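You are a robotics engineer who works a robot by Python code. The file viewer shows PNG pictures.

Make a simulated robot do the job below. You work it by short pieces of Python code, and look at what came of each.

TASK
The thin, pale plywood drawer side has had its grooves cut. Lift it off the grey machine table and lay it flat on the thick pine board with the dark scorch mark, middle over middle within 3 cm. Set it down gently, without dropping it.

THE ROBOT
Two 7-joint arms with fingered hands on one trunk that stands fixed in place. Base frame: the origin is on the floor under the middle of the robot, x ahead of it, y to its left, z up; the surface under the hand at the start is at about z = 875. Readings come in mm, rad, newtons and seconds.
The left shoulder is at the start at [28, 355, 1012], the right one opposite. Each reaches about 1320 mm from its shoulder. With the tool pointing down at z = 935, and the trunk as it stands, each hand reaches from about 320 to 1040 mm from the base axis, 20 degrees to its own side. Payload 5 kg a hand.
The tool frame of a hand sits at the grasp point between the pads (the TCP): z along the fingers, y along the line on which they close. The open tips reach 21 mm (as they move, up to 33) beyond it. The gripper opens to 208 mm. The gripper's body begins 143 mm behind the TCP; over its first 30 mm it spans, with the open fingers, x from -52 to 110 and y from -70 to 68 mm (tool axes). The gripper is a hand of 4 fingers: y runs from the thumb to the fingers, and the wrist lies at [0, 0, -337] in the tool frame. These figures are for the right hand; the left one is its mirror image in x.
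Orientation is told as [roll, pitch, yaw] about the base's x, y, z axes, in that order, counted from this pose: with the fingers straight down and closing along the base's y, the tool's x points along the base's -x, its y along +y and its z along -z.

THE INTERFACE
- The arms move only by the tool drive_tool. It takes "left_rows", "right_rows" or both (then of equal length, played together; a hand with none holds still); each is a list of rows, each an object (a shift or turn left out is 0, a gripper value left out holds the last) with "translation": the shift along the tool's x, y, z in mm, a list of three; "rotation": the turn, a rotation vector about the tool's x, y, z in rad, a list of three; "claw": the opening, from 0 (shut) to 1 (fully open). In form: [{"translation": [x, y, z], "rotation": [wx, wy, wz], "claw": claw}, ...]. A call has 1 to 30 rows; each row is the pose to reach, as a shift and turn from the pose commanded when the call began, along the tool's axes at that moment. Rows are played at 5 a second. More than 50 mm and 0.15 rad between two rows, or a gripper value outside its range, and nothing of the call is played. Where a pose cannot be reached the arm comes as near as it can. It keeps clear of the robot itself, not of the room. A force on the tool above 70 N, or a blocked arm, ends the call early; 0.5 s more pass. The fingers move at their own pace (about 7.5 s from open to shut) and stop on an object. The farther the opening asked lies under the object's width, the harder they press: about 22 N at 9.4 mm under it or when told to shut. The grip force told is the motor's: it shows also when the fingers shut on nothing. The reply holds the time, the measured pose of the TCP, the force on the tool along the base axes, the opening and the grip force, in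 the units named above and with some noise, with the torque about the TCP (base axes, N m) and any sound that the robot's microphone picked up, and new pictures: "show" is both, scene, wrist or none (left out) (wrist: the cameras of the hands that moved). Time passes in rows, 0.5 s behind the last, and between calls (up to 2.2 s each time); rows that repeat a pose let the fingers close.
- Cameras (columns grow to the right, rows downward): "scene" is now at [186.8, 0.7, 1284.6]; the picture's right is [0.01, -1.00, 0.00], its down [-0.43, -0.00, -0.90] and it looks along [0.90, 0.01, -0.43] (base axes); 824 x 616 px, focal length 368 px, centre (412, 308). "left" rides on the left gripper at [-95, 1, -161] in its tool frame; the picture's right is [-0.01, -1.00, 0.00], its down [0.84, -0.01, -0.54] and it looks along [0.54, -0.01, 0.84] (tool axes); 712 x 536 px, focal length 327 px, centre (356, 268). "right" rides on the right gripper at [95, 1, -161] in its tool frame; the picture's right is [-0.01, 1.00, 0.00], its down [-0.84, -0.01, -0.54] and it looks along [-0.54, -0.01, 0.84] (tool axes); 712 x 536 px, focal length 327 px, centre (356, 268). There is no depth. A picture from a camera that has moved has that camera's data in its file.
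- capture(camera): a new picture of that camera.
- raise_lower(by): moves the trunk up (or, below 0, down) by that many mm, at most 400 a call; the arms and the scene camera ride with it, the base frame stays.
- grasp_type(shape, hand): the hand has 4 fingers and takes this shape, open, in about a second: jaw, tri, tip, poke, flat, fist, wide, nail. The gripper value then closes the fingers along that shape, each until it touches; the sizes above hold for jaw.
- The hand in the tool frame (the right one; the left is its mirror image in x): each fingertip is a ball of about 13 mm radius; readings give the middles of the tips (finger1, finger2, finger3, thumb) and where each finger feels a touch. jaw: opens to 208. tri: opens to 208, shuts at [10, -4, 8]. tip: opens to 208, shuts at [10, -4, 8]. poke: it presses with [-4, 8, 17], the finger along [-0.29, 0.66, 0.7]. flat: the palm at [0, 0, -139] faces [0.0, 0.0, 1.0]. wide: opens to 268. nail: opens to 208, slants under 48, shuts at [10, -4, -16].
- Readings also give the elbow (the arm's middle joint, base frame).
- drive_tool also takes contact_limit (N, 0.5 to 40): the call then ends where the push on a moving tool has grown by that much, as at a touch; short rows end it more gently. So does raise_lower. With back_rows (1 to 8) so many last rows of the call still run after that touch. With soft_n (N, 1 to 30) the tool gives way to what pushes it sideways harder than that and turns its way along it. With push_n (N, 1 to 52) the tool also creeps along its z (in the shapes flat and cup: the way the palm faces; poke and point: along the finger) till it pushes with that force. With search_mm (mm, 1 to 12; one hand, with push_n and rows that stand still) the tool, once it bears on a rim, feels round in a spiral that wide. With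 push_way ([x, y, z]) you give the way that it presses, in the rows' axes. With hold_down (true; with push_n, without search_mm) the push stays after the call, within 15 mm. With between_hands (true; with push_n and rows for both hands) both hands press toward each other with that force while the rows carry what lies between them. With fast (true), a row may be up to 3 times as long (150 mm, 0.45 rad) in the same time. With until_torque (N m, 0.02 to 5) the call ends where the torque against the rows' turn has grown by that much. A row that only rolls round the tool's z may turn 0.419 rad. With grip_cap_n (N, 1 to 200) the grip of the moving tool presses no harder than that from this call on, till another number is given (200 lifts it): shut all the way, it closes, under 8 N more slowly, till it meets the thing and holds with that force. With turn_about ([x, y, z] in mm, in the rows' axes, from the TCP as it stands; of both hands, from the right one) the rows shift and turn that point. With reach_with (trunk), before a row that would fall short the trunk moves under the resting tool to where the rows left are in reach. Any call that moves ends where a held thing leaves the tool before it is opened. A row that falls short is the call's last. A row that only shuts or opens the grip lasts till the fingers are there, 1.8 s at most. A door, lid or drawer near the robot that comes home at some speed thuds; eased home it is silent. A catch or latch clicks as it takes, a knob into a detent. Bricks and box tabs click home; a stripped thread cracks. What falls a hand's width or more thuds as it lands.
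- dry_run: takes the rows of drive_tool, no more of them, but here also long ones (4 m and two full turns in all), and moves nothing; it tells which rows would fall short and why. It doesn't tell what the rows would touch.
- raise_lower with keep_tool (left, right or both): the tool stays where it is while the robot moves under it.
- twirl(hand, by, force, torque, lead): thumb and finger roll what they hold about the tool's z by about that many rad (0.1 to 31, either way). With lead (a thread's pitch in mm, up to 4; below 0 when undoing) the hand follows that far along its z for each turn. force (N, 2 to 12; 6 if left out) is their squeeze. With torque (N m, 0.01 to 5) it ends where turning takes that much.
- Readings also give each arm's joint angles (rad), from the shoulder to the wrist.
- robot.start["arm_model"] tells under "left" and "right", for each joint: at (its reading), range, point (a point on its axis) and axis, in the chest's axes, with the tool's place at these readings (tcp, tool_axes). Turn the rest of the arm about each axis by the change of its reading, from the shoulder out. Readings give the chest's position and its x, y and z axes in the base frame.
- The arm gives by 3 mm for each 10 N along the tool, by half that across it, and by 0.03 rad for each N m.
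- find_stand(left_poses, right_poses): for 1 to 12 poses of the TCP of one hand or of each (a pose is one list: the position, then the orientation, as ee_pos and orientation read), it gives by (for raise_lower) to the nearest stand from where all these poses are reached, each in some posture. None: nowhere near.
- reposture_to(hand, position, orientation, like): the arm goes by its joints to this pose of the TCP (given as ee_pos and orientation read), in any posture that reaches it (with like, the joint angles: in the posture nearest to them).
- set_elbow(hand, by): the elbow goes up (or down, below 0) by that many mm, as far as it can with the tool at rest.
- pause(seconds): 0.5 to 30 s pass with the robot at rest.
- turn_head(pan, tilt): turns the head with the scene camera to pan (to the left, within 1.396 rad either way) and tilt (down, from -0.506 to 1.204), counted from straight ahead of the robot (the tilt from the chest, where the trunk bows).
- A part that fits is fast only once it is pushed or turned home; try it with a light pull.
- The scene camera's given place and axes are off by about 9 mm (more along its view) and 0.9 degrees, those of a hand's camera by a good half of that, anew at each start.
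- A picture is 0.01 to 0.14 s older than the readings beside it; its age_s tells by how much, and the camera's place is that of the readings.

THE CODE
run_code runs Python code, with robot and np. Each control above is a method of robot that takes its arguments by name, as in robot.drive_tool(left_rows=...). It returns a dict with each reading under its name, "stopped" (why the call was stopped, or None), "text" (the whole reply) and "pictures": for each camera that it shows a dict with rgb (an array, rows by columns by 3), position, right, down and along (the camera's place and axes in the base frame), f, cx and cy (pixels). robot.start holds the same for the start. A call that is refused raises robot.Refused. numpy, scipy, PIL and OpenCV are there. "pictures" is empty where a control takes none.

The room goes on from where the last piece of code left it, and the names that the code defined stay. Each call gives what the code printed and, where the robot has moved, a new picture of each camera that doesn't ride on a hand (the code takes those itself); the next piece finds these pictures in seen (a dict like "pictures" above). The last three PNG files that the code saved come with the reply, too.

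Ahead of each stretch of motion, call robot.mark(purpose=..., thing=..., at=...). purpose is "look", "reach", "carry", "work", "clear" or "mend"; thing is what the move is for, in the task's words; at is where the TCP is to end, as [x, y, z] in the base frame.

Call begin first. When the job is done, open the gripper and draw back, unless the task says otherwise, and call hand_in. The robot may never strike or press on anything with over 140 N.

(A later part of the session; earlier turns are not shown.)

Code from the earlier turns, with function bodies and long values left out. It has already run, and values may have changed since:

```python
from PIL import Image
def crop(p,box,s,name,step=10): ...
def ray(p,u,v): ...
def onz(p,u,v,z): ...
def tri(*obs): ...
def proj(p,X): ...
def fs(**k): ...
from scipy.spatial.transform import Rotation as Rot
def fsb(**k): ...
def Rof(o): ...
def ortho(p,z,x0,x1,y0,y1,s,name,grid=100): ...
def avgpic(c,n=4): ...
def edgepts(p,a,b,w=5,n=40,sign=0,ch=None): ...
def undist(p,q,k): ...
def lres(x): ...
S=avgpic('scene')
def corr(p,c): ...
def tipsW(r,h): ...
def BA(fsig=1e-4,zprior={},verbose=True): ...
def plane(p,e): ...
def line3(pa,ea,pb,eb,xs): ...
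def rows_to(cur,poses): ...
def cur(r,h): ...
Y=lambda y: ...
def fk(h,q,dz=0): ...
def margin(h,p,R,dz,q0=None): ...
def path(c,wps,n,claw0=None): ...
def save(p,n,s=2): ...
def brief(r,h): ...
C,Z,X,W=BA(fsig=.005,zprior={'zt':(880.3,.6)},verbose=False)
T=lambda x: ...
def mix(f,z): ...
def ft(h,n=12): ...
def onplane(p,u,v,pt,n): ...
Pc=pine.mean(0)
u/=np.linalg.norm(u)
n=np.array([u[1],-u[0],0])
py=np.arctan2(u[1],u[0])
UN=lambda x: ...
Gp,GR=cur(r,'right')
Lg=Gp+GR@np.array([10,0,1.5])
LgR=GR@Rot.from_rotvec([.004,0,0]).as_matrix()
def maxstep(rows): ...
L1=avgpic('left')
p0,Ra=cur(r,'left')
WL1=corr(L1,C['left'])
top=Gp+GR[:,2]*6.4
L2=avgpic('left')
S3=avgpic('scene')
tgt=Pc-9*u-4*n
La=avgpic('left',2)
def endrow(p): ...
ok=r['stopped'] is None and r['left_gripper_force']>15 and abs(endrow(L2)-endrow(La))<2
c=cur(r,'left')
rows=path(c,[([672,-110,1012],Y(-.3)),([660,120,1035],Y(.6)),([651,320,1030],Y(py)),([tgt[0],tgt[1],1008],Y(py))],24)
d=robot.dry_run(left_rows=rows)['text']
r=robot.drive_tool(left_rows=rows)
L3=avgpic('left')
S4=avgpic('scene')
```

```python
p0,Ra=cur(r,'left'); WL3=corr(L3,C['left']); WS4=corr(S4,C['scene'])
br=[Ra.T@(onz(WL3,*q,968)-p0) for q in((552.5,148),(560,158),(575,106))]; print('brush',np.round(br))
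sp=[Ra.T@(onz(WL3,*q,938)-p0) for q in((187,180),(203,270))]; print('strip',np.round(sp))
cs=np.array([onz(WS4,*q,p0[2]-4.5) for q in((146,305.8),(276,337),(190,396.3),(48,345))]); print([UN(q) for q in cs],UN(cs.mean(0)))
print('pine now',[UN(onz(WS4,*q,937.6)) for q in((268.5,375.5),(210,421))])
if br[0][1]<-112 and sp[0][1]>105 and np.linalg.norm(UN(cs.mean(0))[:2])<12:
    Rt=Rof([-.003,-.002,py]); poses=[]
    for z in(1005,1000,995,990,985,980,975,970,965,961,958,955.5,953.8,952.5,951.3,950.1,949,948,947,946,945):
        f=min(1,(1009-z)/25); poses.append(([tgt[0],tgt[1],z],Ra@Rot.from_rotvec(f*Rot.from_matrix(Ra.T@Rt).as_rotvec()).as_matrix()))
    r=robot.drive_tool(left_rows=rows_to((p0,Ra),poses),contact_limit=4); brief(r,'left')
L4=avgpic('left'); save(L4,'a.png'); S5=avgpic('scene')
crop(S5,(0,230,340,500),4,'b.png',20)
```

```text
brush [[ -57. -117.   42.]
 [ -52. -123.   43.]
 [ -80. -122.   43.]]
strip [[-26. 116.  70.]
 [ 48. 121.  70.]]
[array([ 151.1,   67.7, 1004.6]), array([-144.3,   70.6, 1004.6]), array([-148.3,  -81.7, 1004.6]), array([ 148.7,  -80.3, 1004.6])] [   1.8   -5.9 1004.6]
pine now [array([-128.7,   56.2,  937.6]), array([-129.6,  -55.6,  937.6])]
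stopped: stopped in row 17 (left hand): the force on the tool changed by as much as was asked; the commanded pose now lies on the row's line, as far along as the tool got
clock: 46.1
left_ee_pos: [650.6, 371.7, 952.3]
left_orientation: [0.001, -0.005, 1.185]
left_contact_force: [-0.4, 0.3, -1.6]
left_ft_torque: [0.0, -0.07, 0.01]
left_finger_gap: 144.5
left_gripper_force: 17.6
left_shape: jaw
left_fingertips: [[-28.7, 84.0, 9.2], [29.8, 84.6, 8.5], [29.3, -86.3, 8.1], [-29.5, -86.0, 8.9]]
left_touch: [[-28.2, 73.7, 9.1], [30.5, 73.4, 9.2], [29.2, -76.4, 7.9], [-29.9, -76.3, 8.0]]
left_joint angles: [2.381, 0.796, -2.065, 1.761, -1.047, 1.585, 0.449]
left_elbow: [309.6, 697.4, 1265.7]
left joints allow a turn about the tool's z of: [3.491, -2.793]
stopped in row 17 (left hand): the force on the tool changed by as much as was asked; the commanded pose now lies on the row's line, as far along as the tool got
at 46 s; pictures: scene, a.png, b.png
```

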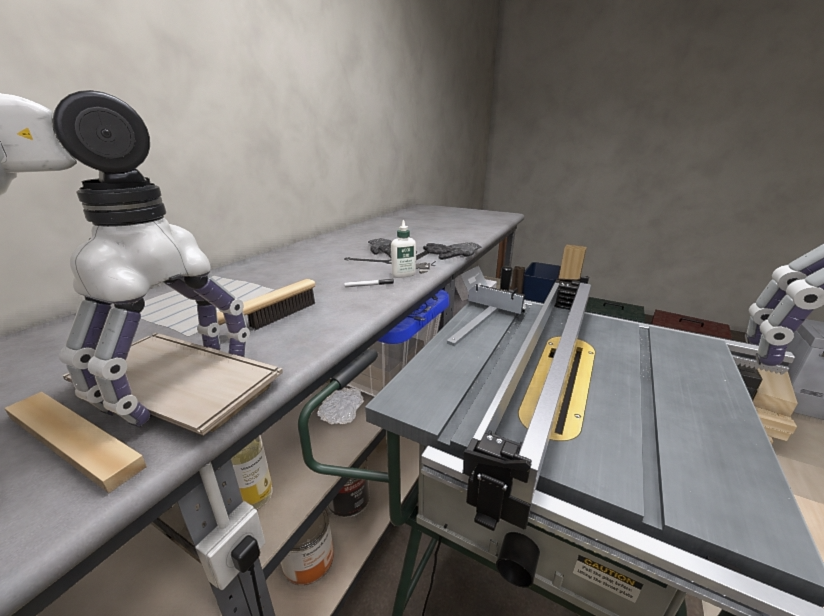

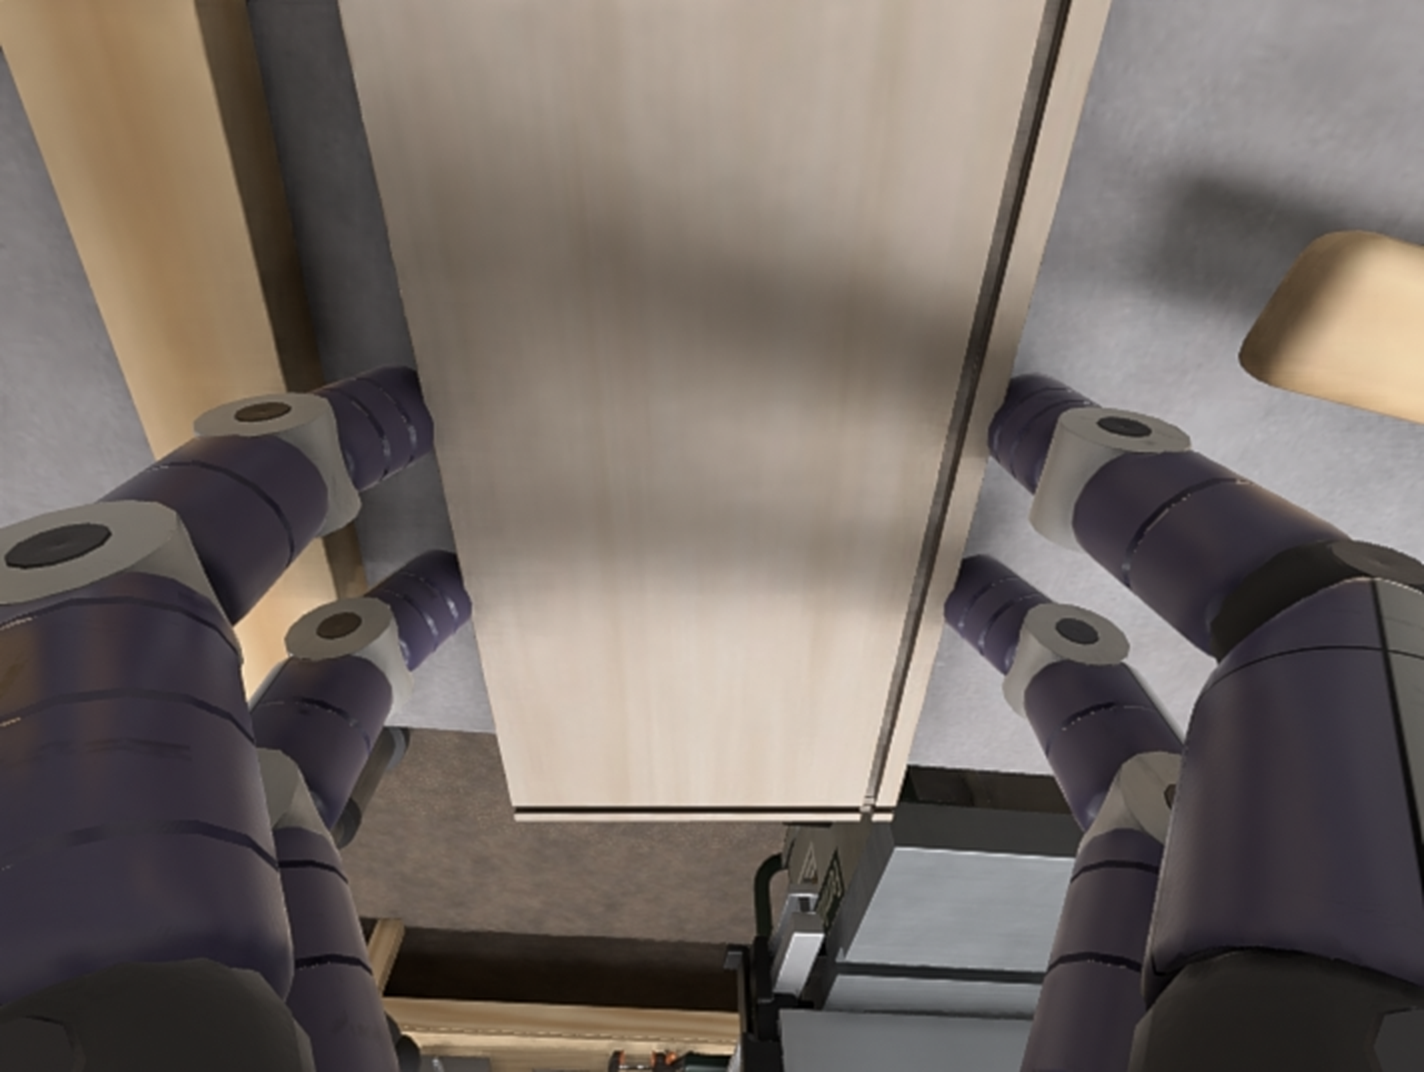

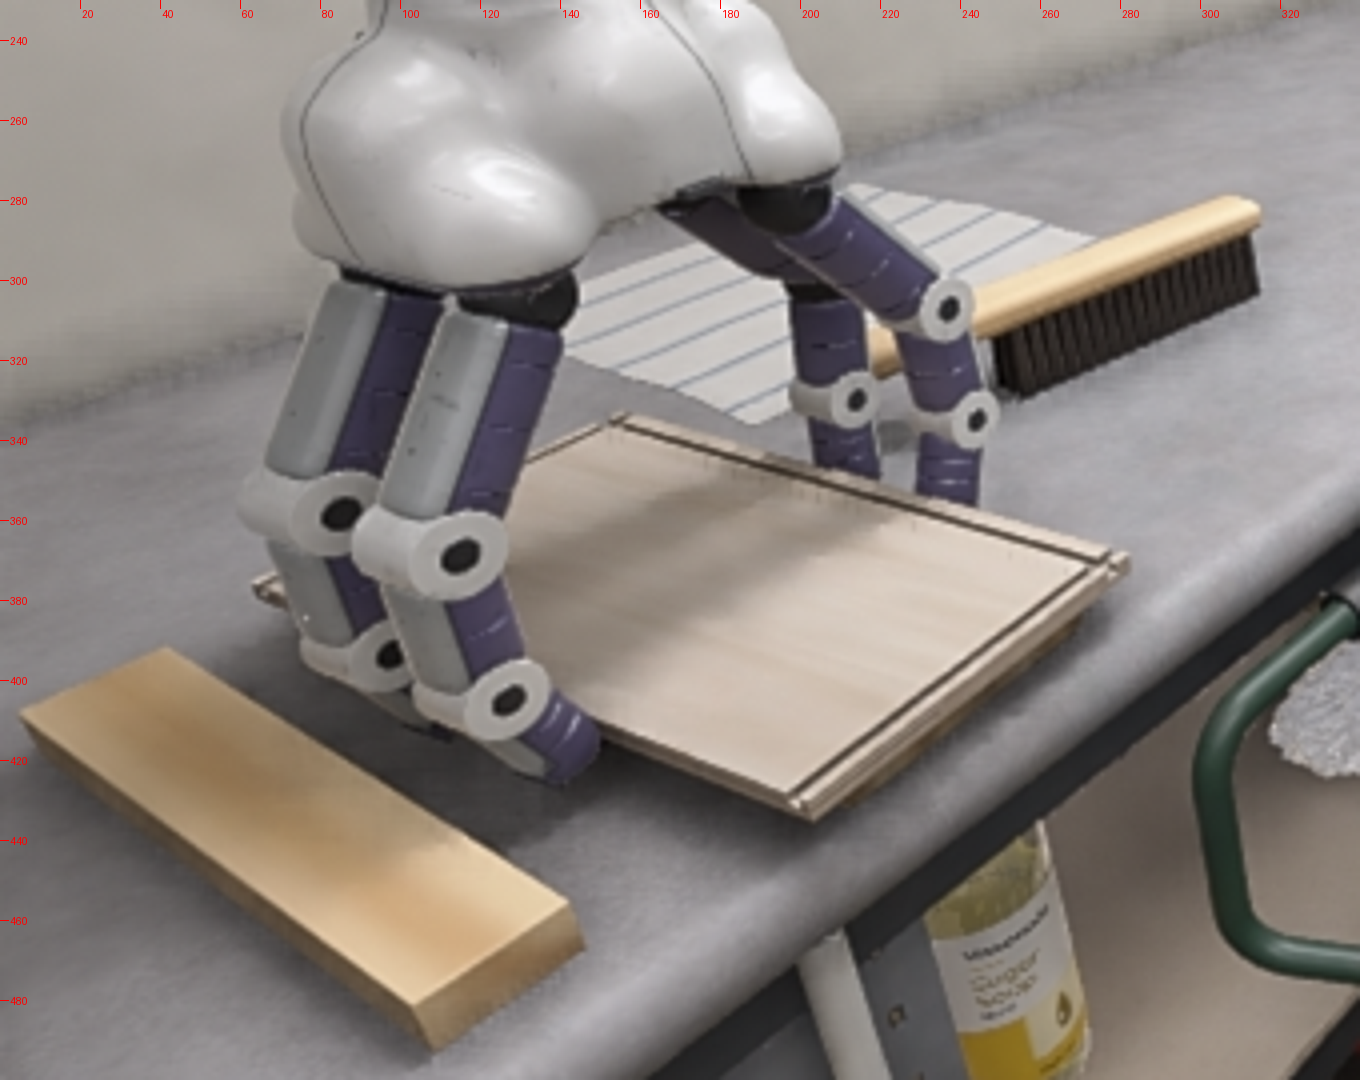

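```python
r=robot.drive_tool(left_rows=[{'translation':[0,0,1.4]}])
print(r['left_ee_pos'],r['left_contact_force'],r['left_ft_torque'])
if r['left_contact_force'][2]>-.7:
    robot.mark(purpose='clear',thing='plywood drawer side',at=[651,372,1090])
    r=robot.drive_tool(left_rows=[{'claw':.78}]); print(r['left_finger_gap'],r.get('left_touch'),r['left_contact_force'])
    if not r.get('left_touch'):
        c=cur(r,'left'); rows=path(c,[([c[0][0],c[0][1],1090],c[1])],9)
        d=robot.dry_run(left_rows=rows)['text']; print(d[:150])
        if d.startswith('every'):
            r=robot.drive_tool(left_rows=rows); brief(r,'left')
L5=avgpic('left'); save(L5,'a.png'); S6=avgpic('scene')
crop(S6,(0,230,340,500),4,'b.png',20)
```

```text
[650.6, 371.6, 951.9] [-0.9, -0.4, 2.3] [-0.1, -0.15, 0.01]
162.6 None [0.8, -0.9, 0.2]
every row is in reach
left fingertips at the last pose, as now bent (base frame): [[575.0, 434.0, 1081.0], [553.0, 381.0, 1080.0], [727.0, 309.0, 1081
stopped: None
clock: 50.6
left_ee_pos: [650.9, 371.2, 1088.4]
left_orientation: [0.0, -0.005, 1.18]
left_contact_force: [-0.5, -0.1, -0.2]
left_ft_torque: [-0.03, 0.0, 0.01]
left_finger_gap: 162.8
left_gripper_force: 0.1
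left_shape: jaw
left_fingertips: [[-28.8, 94.0, 8.1], [28.5, 94.6, 9.4], [29.1, -94.5, 8.0], [-28.7, -94.1, 8.3]]
left_joint angles: [2.47, 0.721, -1.993, 1.564, -0.949, 1.773, 0.375]
left_elbow: [302.0, 665.3, 1310.1]
left joints allow a turn about the tool's z of: [3.491, -2.793]
at 51 s; pictures: scene, a.png, b.png
```

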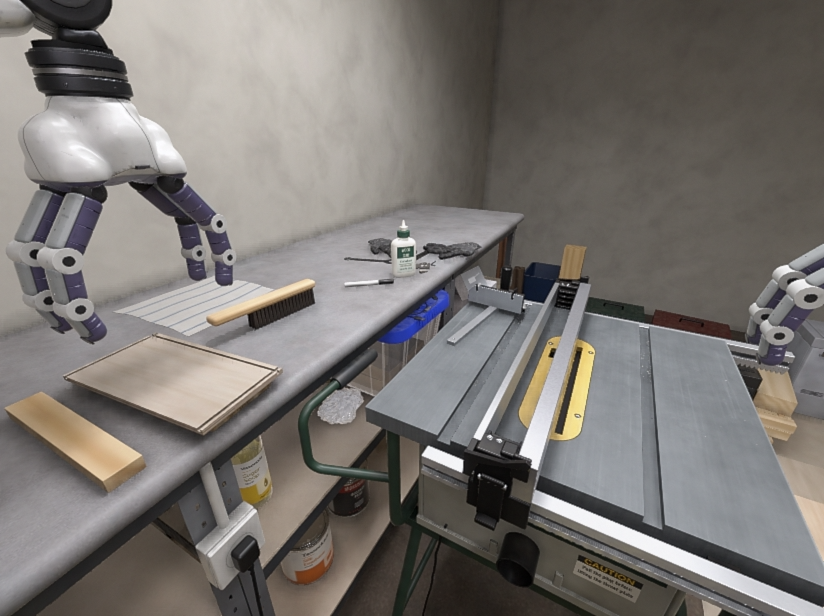

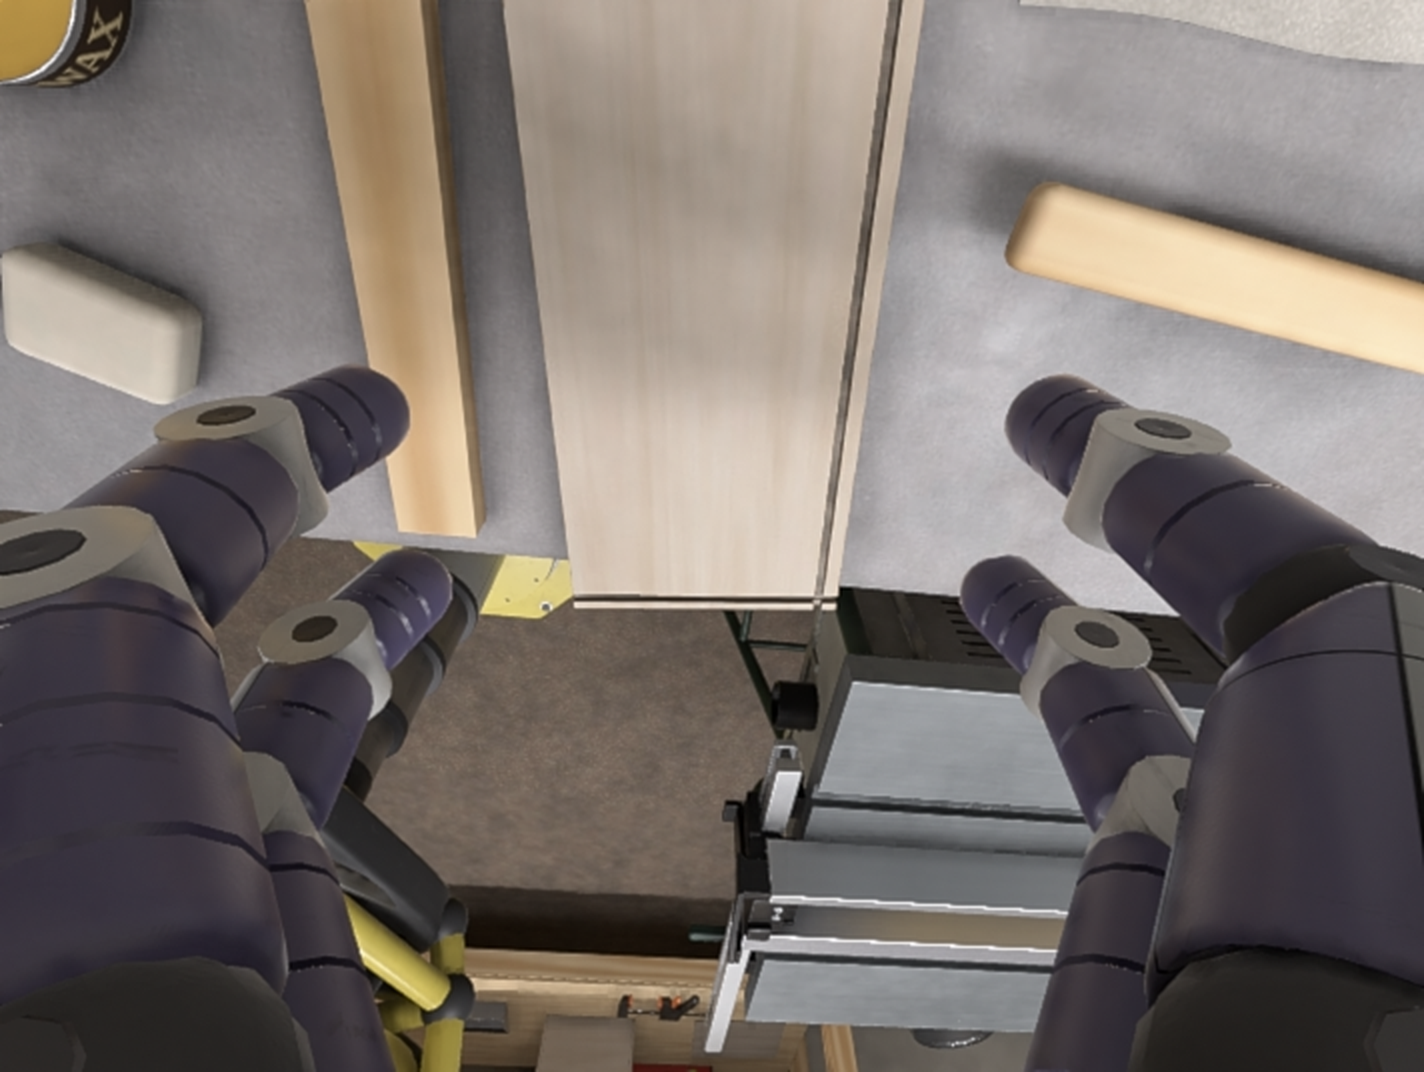

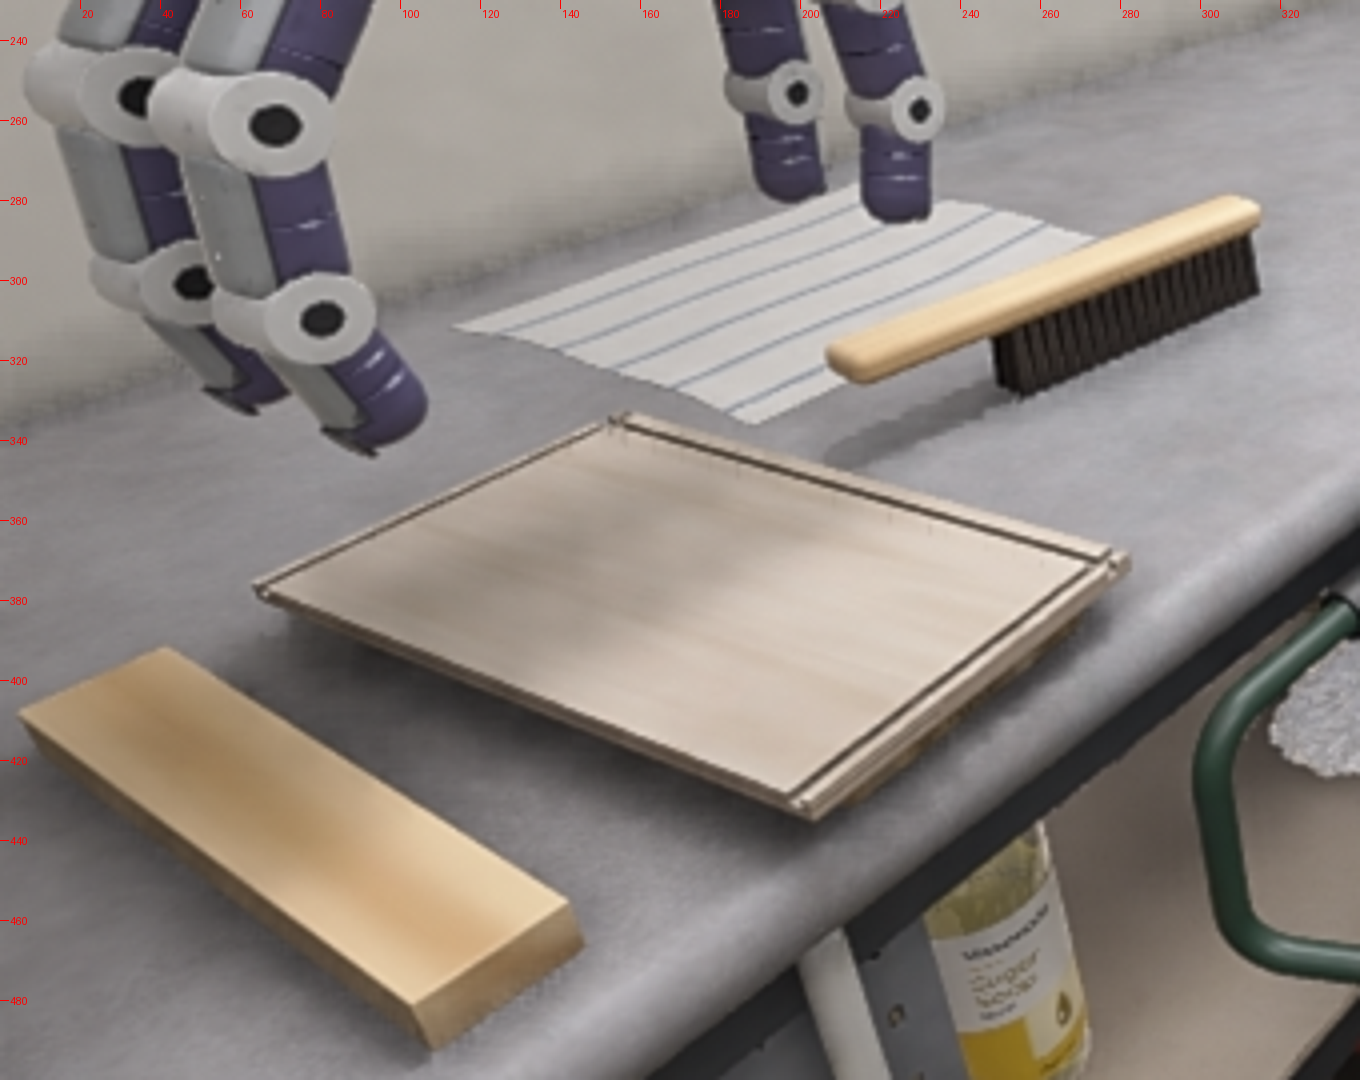

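```python
WS6=corr(S6,C['scene'])
cs=np.array([onz(WS6,*q,945.7) for q in((156,332.3),(282,368.5),(202.3,432),(62.7,376))])
print([UN(q) for q in cs],'middle',UN(cs.mean(0)))
print('pine bottom near corner',UN(onz(WS6,212.3,431,918.6)))
Image.fromarray(np.clip(np.abs(S6['rgb'].astype(int)-S['rgb'])*3,0,255).astype('u1')).save('a.png')
```

```text
[array([156.4,  72.6, 945.7]), array([-144.8,   71.2,  945.7]), array([-146.8,  -79.6,  945.7]), array([155.2, -78.5, 945.7])] middle [  5.   -3.6 945.7]
pine bottom near corner [-127.8  -55.3  918.6]
at 51 s; pictures: a.png
```

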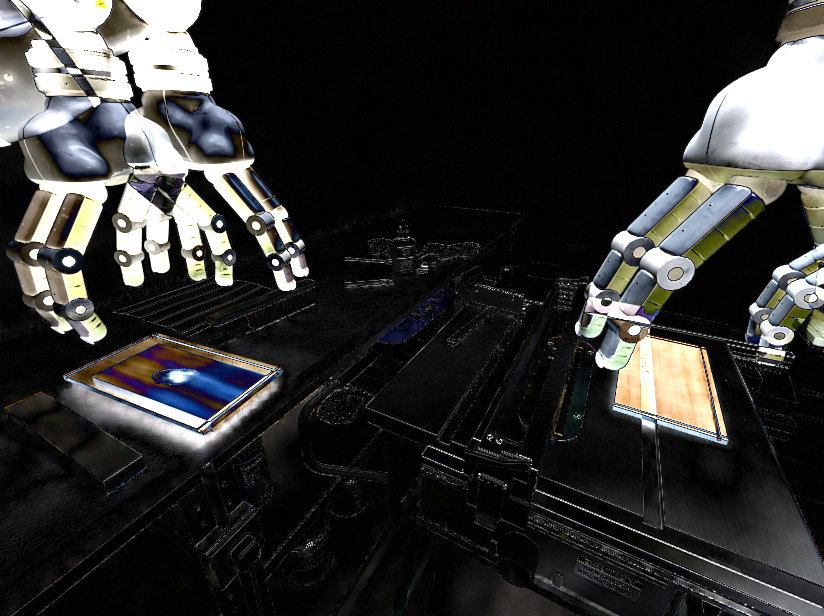

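Request:
hand_in()

```text
Handed in.
```

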